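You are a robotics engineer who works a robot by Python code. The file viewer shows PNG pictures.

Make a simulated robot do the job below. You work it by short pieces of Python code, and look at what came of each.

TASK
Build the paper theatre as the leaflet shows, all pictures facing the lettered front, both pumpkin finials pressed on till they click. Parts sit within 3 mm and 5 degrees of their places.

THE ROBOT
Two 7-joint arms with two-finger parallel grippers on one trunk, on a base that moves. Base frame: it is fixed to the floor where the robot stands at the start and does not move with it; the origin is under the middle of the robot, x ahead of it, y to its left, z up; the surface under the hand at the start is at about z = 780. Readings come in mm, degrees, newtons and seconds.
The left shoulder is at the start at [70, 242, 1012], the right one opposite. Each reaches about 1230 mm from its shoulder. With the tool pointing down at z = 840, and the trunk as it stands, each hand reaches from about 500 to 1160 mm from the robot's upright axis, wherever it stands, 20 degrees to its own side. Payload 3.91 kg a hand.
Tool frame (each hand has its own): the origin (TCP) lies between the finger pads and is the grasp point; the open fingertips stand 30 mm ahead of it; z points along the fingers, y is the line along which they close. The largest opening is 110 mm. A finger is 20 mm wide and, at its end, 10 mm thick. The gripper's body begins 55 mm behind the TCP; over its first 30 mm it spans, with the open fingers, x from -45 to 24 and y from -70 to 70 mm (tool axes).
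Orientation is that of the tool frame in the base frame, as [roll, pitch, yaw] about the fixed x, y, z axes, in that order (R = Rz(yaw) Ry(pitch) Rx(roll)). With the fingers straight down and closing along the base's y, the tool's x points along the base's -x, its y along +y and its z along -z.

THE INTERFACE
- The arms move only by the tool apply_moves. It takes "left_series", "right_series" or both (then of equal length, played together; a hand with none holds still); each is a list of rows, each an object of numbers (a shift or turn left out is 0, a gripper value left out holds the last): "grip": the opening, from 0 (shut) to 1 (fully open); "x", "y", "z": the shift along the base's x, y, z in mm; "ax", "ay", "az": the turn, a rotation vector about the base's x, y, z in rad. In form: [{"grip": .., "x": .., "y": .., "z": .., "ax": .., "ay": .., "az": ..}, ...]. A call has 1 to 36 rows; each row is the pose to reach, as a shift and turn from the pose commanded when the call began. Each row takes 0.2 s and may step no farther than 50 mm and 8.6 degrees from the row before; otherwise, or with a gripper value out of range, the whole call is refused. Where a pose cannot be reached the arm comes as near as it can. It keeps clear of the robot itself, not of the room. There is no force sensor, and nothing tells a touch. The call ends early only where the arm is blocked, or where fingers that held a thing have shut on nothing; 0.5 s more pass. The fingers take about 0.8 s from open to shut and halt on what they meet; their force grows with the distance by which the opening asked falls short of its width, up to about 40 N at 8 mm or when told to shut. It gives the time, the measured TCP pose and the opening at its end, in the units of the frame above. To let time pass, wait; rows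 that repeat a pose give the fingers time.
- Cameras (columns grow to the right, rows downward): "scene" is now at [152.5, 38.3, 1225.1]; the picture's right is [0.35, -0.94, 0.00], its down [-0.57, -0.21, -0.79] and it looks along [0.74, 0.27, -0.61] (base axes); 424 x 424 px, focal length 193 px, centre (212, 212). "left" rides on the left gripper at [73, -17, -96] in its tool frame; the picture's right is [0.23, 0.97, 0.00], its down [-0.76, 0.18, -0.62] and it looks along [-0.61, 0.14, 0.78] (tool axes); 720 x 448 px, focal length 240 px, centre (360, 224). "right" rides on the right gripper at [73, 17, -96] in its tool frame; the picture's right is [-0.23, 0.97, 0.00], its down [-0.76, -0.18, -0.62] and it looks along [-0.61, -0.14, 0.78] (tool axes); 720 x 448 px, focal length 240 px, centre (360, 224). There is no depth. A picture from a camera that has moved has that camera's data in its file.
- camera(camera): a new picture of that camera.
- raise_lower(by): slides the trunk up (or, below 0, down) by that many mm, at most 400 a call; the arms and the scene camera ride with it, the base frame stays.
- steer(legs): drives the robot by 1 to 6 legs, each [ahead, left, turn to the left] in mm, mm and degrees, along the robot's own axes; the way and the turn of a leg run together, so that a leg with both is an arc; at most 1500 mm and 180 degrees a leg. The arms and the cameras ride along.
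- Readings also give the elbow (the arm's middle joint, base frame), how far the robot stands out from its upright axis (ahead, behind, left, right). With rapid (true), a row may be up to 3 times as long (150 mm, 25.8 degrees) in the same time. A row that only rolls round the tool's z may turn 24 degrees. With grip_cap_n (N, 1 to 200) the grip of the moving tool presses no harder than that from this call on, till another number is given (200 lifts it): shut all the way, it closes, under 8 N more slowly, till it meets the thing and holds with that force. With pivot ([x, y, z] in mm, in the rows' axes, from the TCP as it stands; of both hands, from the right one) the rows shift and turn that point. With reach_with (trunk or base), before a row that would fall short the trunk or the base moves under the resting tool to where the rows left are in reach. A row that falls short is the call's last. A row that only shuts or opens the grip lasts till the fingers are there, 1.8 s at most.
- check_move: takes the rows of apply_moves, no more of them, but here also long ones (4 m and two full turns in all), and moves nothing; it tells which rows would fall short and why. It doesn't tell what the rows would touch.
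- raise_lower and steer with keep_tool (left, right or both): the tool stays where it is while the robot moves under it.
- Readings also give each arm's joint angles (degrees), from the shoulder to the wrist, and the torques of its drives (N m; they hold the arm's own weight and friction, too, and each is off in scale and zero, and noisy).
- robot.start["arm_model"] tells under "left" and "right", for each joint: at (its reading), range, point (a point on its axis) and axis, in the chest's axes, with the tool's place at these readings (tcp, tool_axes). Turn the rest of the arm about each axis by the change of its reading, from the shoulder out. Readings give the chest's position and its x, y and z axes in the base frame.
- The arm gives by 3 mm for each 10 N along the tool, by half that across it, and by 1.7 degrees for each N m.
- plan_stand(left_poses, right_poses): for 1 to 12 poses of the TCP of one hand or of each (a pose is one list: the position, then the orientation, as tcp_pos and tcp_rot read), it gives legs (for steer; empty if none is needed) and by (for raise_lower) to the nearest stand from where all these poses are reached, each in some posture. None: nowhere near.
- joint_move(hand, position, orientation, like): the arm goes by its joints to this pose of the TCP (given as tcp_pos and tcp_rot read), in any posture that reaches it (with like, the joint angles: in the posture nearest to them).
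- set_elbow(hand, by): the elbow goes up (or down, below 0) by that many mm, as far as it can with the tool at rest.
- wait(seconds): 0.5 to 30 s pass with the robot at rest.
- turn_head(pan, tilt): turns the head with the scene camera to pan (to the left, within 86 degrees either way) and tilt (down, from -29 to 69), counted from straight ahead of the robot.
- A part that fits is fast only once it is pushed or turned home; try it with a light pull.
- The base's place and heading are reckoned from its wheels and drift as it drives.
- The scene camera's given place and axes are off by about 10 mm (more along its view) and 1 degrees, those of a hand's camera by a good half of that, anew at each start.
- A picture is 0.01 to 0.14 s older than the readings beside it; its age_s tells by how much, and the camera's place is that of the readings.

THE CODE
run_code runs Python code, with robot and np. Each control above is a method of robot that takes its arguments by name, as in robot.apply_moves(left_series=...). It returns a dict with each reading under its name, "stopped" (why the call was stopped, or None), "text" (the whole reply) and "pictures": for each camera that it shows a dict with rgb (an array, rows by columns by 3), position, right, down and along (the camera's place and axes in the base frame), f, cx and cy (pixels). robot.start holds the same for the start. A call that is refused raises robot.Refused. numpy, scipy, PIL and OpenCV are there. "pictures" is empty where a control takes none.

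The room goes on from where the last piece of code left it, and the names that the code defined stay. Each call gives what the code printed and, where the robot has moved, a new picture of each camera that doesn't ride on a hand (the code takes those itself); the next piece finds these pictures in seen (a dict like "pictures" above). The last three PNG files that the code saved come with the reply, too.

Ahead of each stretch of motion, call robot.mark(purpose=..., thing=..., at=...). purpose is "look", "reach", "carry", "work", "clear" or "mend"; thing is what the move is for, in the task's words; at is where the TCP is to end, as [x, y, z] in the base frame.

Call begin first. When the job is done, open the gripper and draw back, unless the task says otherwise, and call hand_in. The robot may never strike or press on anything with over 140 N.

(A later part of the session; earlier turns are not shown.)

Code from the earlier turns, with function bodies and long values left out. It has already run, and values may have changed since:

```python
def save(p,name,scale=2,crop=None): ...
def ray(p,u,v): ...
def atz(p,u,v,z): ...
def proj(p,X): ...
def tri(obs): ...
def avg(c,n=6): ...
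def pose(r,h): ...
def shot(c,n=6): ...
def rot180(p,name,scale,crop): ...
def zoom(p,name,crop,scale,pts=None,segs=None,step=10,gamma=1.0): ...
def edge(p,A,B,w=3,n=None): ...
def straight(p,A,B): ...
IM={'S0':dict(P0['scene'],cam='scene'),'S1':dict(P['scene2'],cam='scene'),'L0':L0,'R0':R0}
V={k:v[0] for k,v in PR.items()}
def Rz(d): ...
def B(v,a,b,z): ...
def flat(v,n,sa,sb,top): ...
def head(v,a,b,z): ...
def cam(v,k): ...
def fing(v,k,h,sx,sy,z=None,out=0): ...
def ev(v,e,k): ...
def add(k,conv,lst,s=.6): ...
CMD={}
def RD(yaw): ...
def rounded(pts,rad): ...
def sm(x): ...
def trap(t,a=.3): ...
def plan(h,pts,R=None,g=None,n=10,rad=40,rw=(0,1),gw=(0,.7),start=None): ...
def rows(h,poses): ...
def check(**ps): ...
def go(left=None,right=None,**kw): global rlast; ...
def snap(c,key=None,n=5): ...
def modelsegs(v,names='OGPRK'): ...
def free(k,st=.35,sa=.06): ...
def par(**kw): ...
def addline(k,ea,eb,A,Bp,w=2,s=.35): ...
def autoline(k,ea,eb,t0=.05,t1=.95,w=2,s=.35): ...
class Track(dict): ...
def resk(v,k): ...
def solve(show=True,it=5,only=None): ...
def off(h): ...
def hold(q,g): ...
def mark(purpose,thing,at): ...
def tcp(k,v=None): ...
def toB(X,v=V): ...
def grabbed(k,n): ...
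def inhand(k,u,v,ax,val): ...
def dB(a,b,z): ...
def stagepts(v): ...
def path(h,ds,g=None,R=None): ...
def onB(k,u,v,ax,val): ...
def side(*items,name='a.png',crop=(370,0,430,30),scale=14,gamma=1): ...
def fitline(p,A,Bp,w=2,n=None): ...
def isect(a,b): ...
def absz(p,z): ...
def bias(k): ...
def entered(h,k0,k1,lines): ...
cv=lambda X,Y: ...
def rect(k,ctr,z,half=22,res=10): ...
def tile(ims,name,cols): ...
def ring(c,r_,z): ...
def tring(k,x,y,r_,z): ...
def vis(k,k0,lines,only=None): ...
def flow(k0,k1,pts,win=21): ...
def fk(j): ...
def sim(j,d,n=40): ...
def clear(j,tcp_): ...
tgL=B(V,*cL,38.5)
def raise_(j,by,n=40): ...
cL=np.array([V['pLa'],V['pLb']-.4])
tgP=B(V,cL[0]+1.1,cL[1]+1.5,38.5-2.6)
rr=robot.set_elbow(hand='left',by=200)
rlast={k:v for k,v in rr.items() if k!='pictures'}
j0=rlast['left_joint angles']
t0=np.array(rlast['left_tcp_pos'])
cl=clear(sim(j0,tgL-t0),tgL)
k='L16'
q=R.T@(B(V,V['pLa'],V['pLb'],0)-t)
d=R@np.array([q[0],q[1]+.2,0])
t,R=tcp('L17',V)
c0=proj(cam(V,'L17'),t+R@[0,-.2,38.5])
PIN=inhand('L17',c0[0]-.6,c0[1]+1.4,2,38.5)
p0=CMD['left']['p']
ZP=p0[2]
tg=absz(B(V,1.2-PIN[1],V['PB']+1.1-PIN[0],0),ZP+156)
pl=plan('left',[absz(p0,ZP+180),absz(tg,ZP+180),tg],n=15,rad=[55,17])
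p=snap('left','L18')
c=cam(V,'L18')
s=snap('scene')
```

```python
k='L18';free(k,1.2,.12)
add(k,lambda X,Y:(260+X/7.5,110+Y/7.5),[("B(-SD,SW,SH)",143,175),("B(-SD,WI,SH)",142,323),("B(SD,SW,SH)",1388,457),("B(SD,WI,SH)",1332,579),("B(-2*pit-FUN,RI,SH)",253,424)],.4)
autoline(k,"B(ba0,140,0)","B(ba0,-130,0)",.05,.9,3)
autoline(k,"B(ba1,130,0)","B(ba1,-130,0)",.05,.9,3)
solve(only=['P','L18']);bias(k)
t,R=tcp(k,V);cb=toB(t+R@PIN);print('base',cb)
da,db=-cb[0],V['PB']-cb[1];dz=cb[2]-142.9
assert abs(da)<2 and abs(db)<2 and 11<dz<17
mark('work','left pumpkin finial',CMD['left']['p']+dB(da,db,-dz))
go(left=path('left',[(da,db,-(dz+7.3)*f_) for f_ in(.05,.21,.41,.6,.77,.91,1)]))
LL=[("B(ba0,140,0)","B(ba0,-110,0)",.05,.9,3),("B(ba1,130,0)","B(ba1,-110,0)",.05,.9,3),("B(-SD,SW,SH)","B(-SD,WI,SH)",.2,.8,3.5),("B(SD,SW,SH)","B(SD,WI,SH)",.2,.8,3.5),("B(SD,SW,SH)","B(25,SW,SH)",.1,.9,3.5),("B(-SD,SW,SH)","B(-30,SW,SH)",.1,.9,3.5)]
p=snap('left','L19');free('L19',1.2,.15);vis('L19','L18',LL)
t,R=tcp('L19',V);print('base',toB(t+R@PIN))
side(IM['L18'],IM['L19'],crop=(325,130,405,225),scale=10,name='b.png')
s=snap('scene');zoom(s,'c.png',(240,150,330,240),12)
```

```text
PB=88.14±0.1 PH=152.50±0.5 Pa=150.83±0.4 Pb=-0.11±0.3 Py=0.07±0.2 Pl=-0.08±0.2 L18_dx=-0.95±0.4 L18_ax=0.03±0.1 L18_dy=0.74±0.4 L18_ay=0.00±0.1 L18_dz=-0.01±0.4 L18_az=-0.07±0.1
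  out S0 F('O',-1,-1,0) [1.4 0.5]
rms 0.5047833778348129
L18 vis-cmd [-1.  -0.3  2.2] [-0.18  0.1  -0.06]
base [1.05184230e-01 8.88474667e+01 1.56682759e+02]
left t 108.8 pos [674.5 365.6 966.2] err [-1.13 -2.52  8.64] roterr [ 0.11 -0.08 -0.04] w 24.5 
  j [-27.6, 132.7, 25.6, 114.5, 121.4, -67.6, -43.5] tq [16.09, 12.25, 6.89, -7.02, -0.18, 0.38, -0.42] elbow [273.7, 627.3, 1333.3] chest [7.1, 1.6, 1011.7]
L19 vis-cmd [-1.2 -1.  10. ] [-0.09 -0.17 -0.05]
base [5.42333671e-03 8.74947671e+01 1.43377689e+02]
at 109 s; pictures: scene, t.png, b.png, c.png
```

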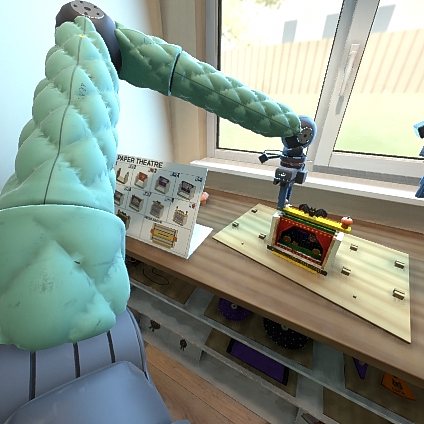

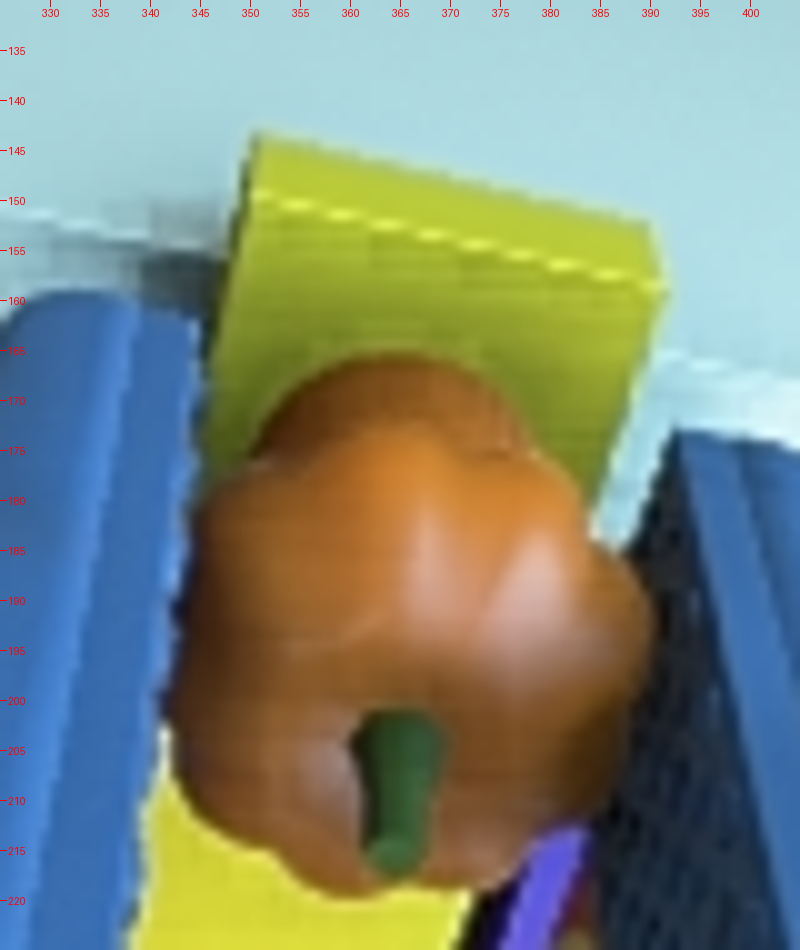

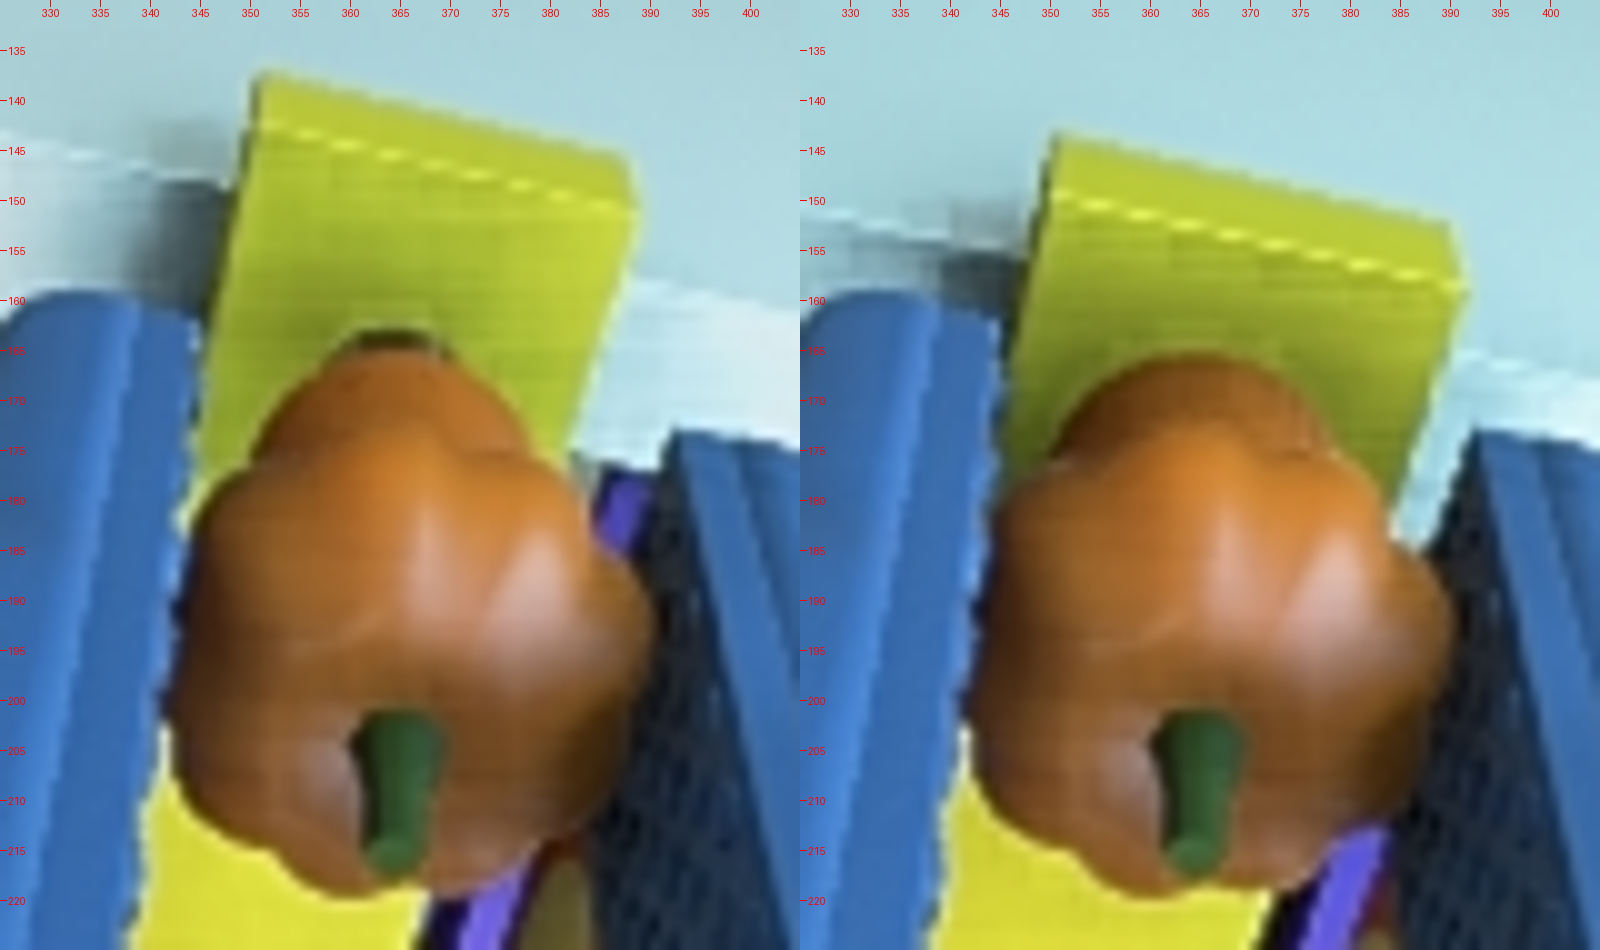

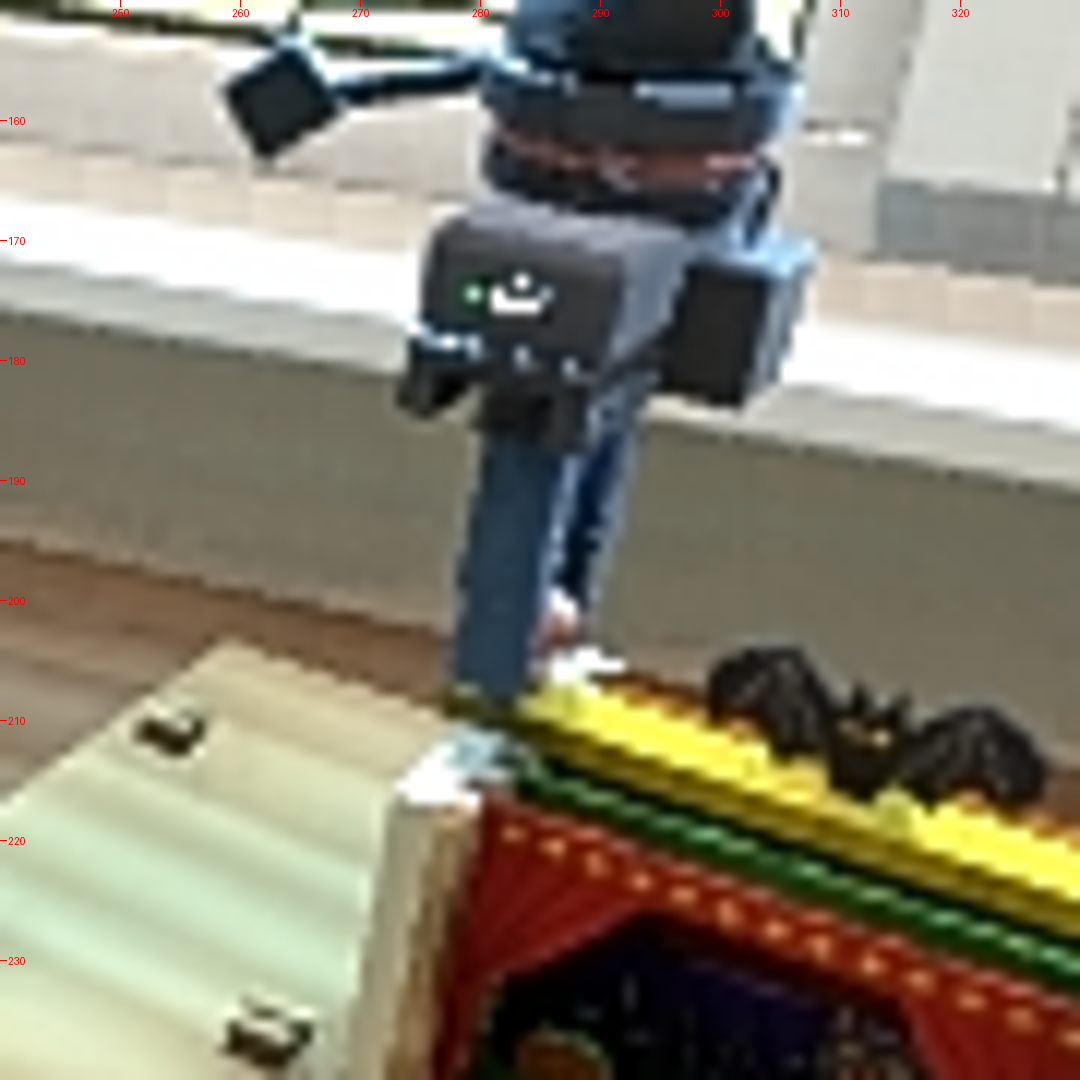

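```python
go(left=path('left',[(0,0,z) for z in(4,8,10.3)]))
p=snap('left','L20');free('L20',1.2,.15);vis('L20','L18',LL)
t,R=tcp('L20',V);print('base',toB(t+R@PIN))
c=cam(V,'L19');W=np.array([B(V,-55,88,133),B(V,55,88,133),B(V,12,103,142),B(V,-12,103,142)])
print('seen',np.round(flow('L19','L20',np.r_[proj(c,W),[[364,208]]]),2).tolist(),'\nif 2.5 mm up',(proj(c,W-[0,0,2.5])-proj(c,W)).round(2).tolist())
side(IM['L19'],IM['L20'],crop=(260,80,460,240),scale=4.3,name='b.png')
```

```text
left t 109.9 pos [675.4 366.5 964.8] err [-0.23 -1.62 -3.06] roterr [-0.01  0.1   0.06] w 24.5 
  j [-27.3, 132.6, 25.6, 114.8, 121.4, -67.9, -43.2] tq [27.51, 15.29, 17.68, -13.51, -0.2, 0.05, -0.3] elbow [273.8, 628.7, 1332.3] chest [9.4, 2.1, 1011.0]
L20 vis-cmd [-1.1 -0.9 -0. ] [-0.07  0.11 -0.03]
base [-7.55616754e-02  8.75653553e+01  1.43648561e+02]
seen [[0.14, -0.01], [0.16, -0.22], [0.3, -0.05], [0.01, 0.0], [-0.02, 0.04]] 
if 2.5 mm up [[1.21, -1.63], [-1.07, -1.94], [-0.45, -1.82], [0.16, -1.72]]
at 110 s; pictures: scene, t.png, b.png
```

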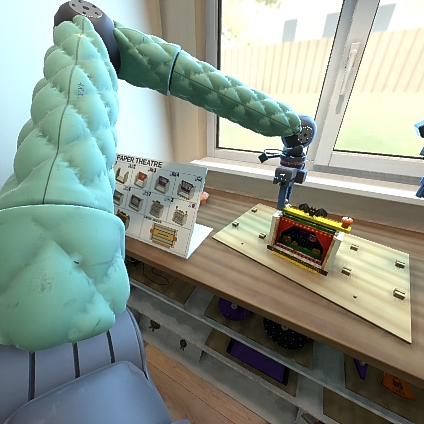

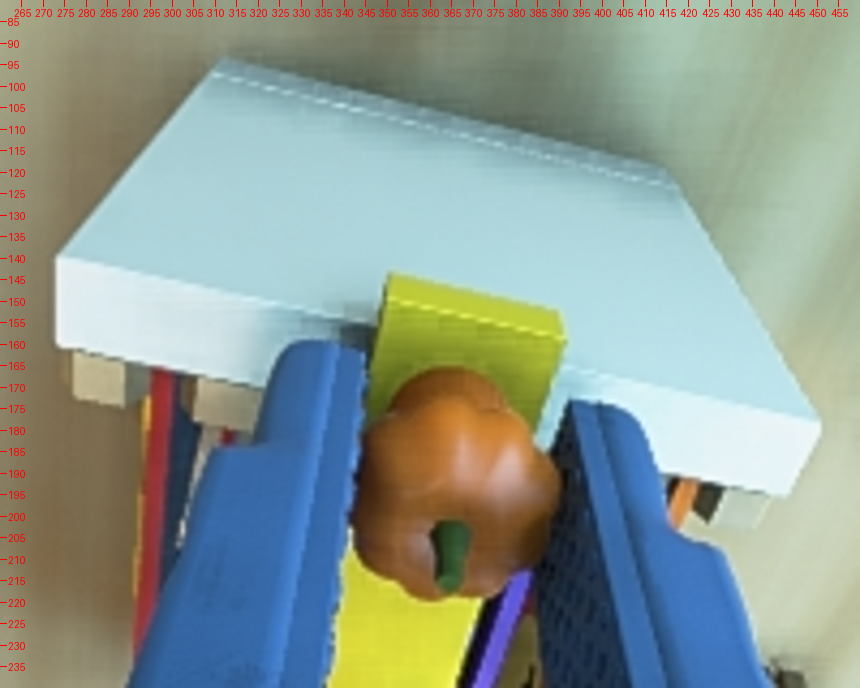

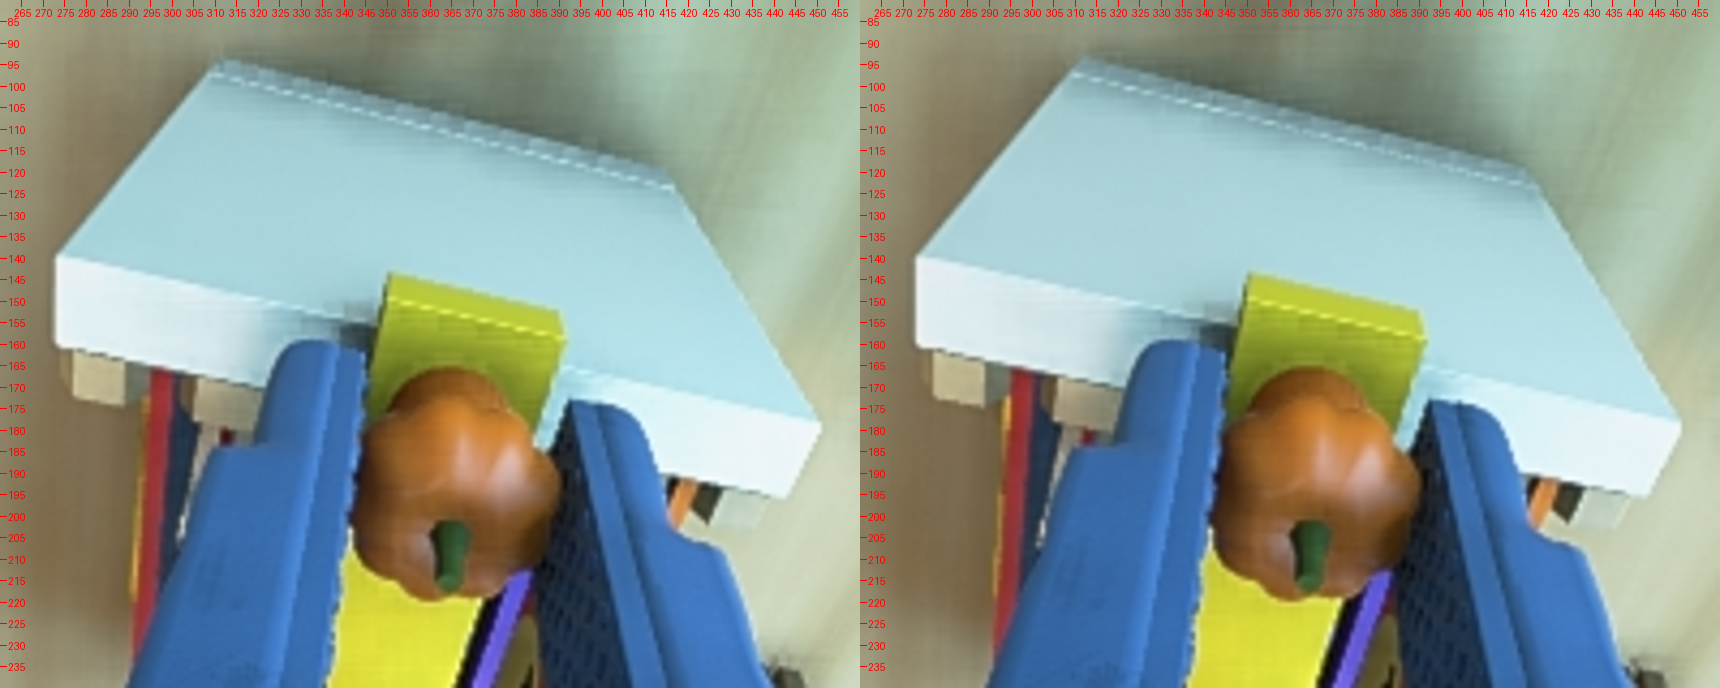

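```python
p0=CMD['left']['p'];endL=B(V,15,115,335)
mark('clear','left pumpkin finial',endL)
go(left=hold([CMD['left']],42/110))
go(left=plan('left',[p0+[0,0,60],endL],g=1.0,n=8,rad=[25],gw=(.2,1)))
p=snap('left','L21');free('L21',1.2,.15);k='L21'
for l in [("B(ba0,190,0)","B(ba0,90,0)",.05,.9,3),("B(ba1,190,0)","B(ba1,0,0)",.05,.9,3),("B(-SD,SW,SH)","B(-SD,WI,SH)",.2,.8,2.5),("B(SD,SW,SH)","B(SD,WI,SH)",.2,.8,2.5),("B(SD,SW,SH)","B(20,SW,SH)",.1,.9,2.5),("B(-SD,SW,SH)","B(-20,SW,SH)",.1,.9,2.5)]: autoline(k,*l)
solve(show=False);c=cam(V,k)
ideal=[B(V,i*V['pit'],b,131) for i in(-2,-1,1,2) for b in(-70,-35,0,35,70)]+[B(V,0,sb*V['PB'],142.6+35) for sb in(-1,1)]+[B(V,sa*12,sb*103.1,142.6) for sa in(-1,1) for sb in(-1,1)]
zoom(p,'a.png',(270,70,460,270),7,pts=proj(c,np.array(ideal)))
s=snap('scene',n=8);zoom(s,'b.png',(250,180,380,300),10);zoom(s,'c.png',(90,60,424,350),4)
```

```text
left t 110.6 pos [675.1 367.  969.1] err [-0.53 -1.12  1.24] roterr [-0.01  0.1   0.06] w 42.5 
  j [-27.3, 132.6, 25.7, 114.5, 121.7, -68.1, -43.5] tq [24.47, 13.92, 16.44, -12.56, 0.11, 0.47, -0.22] elbow [272.9, 625.4, 1333.8] chest [8.9, 2.0, 1011.2]
left t 112.5 pos [ 684.9  394.2 1123.1] err [-0.45 -1.12  2.41] roterr [-0.28 -0.14  0.06] w 109.8 
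  j [-20.0, 133.1, 29.4, 104.9, 129.3, -82.1, -50.6] tq [22.96, 14.39, 15.16, -13.76, -0.12, 0.56, -0.22] elbow [230.3, 624.3, 1358.8] chest [9.1, 3.0, 1012.5]
at 113 s; pictures: scene, a.png, b.png, c.png
```

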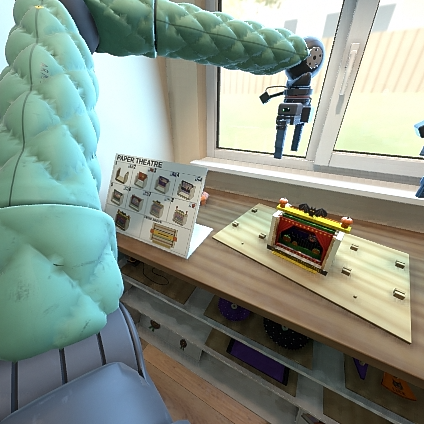

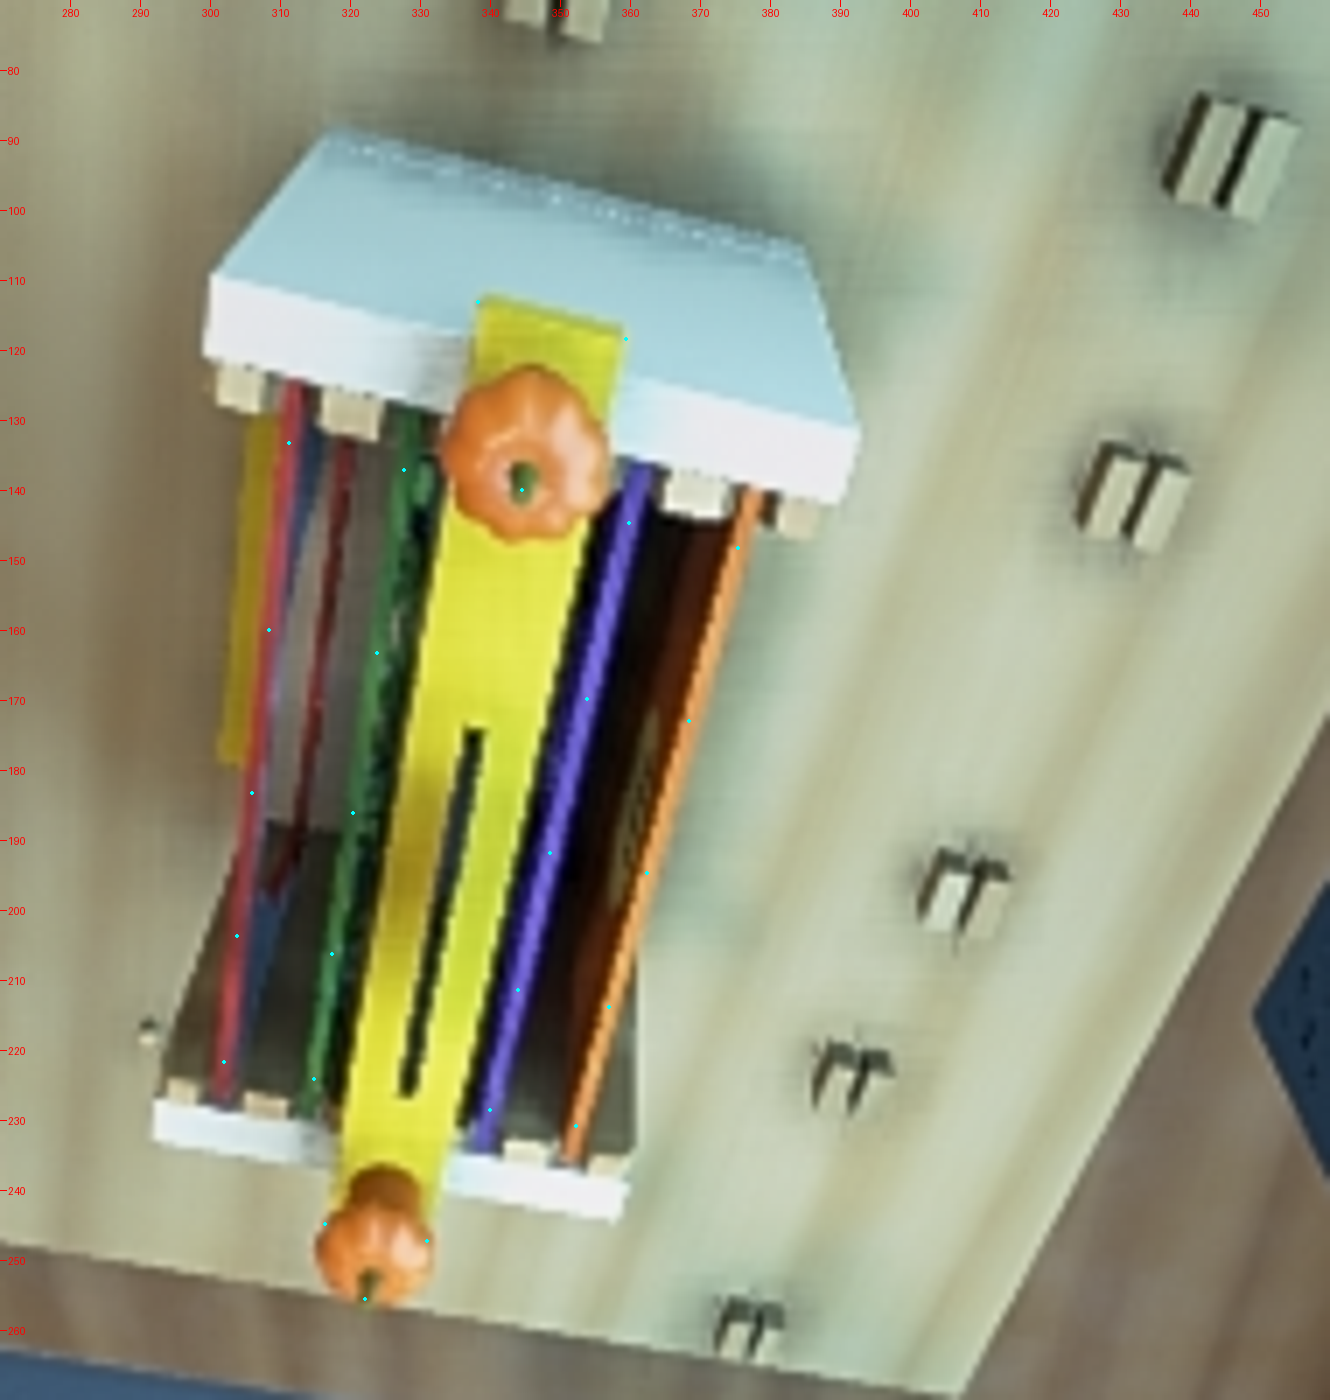

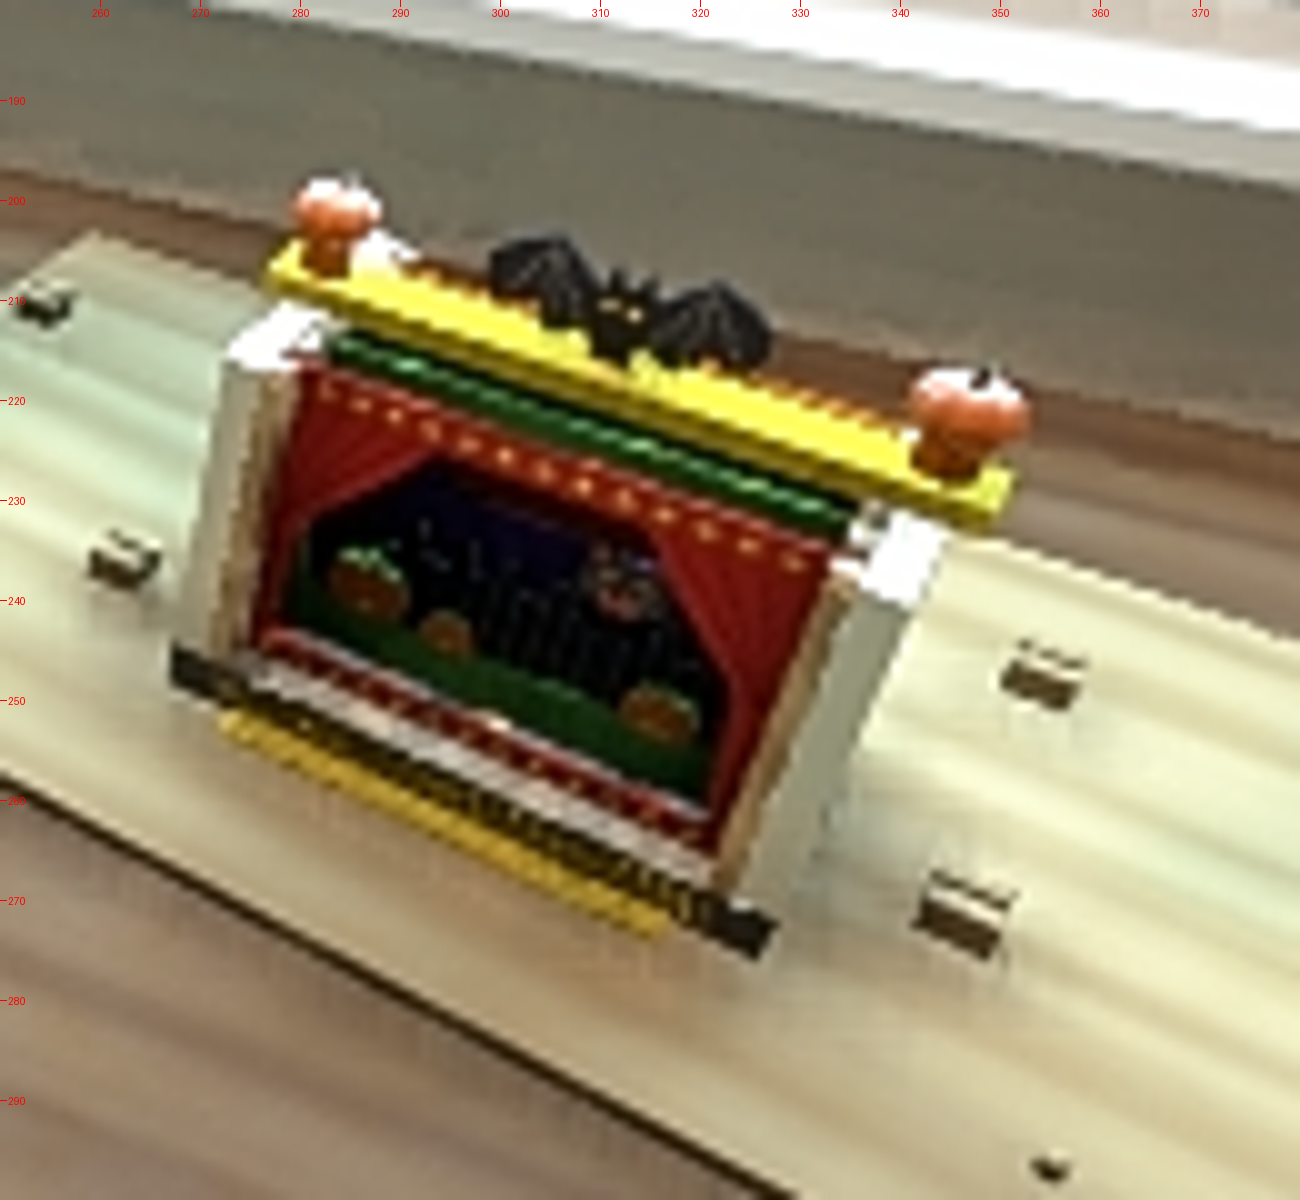

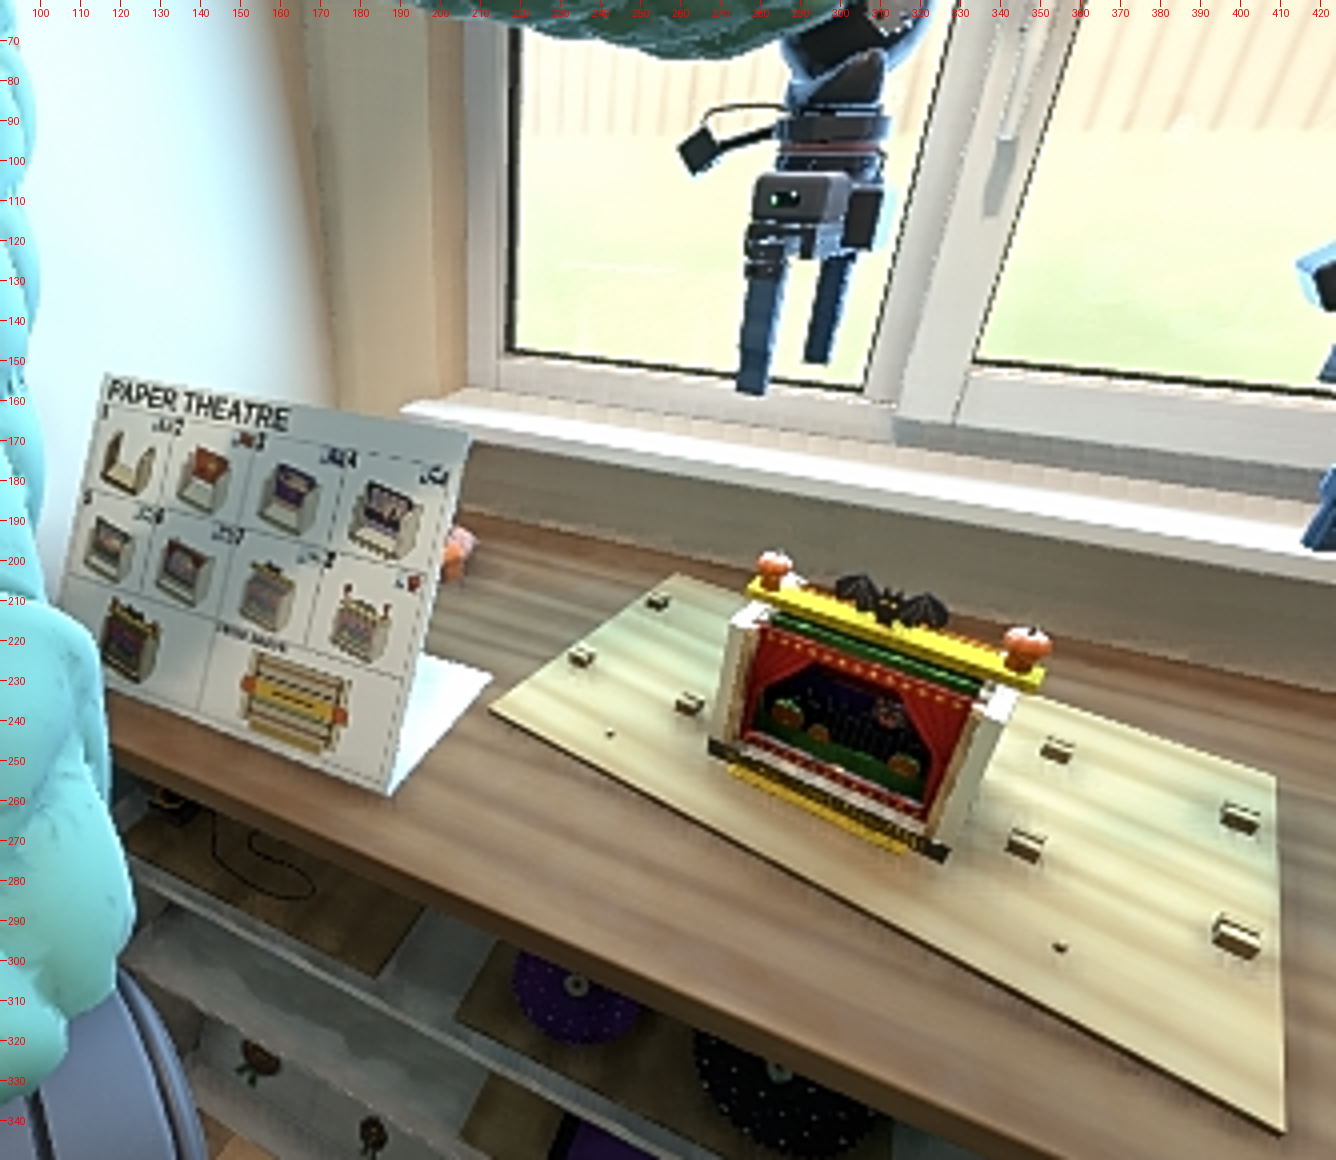

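Request:
hand_in()

```text
Handed in.
```

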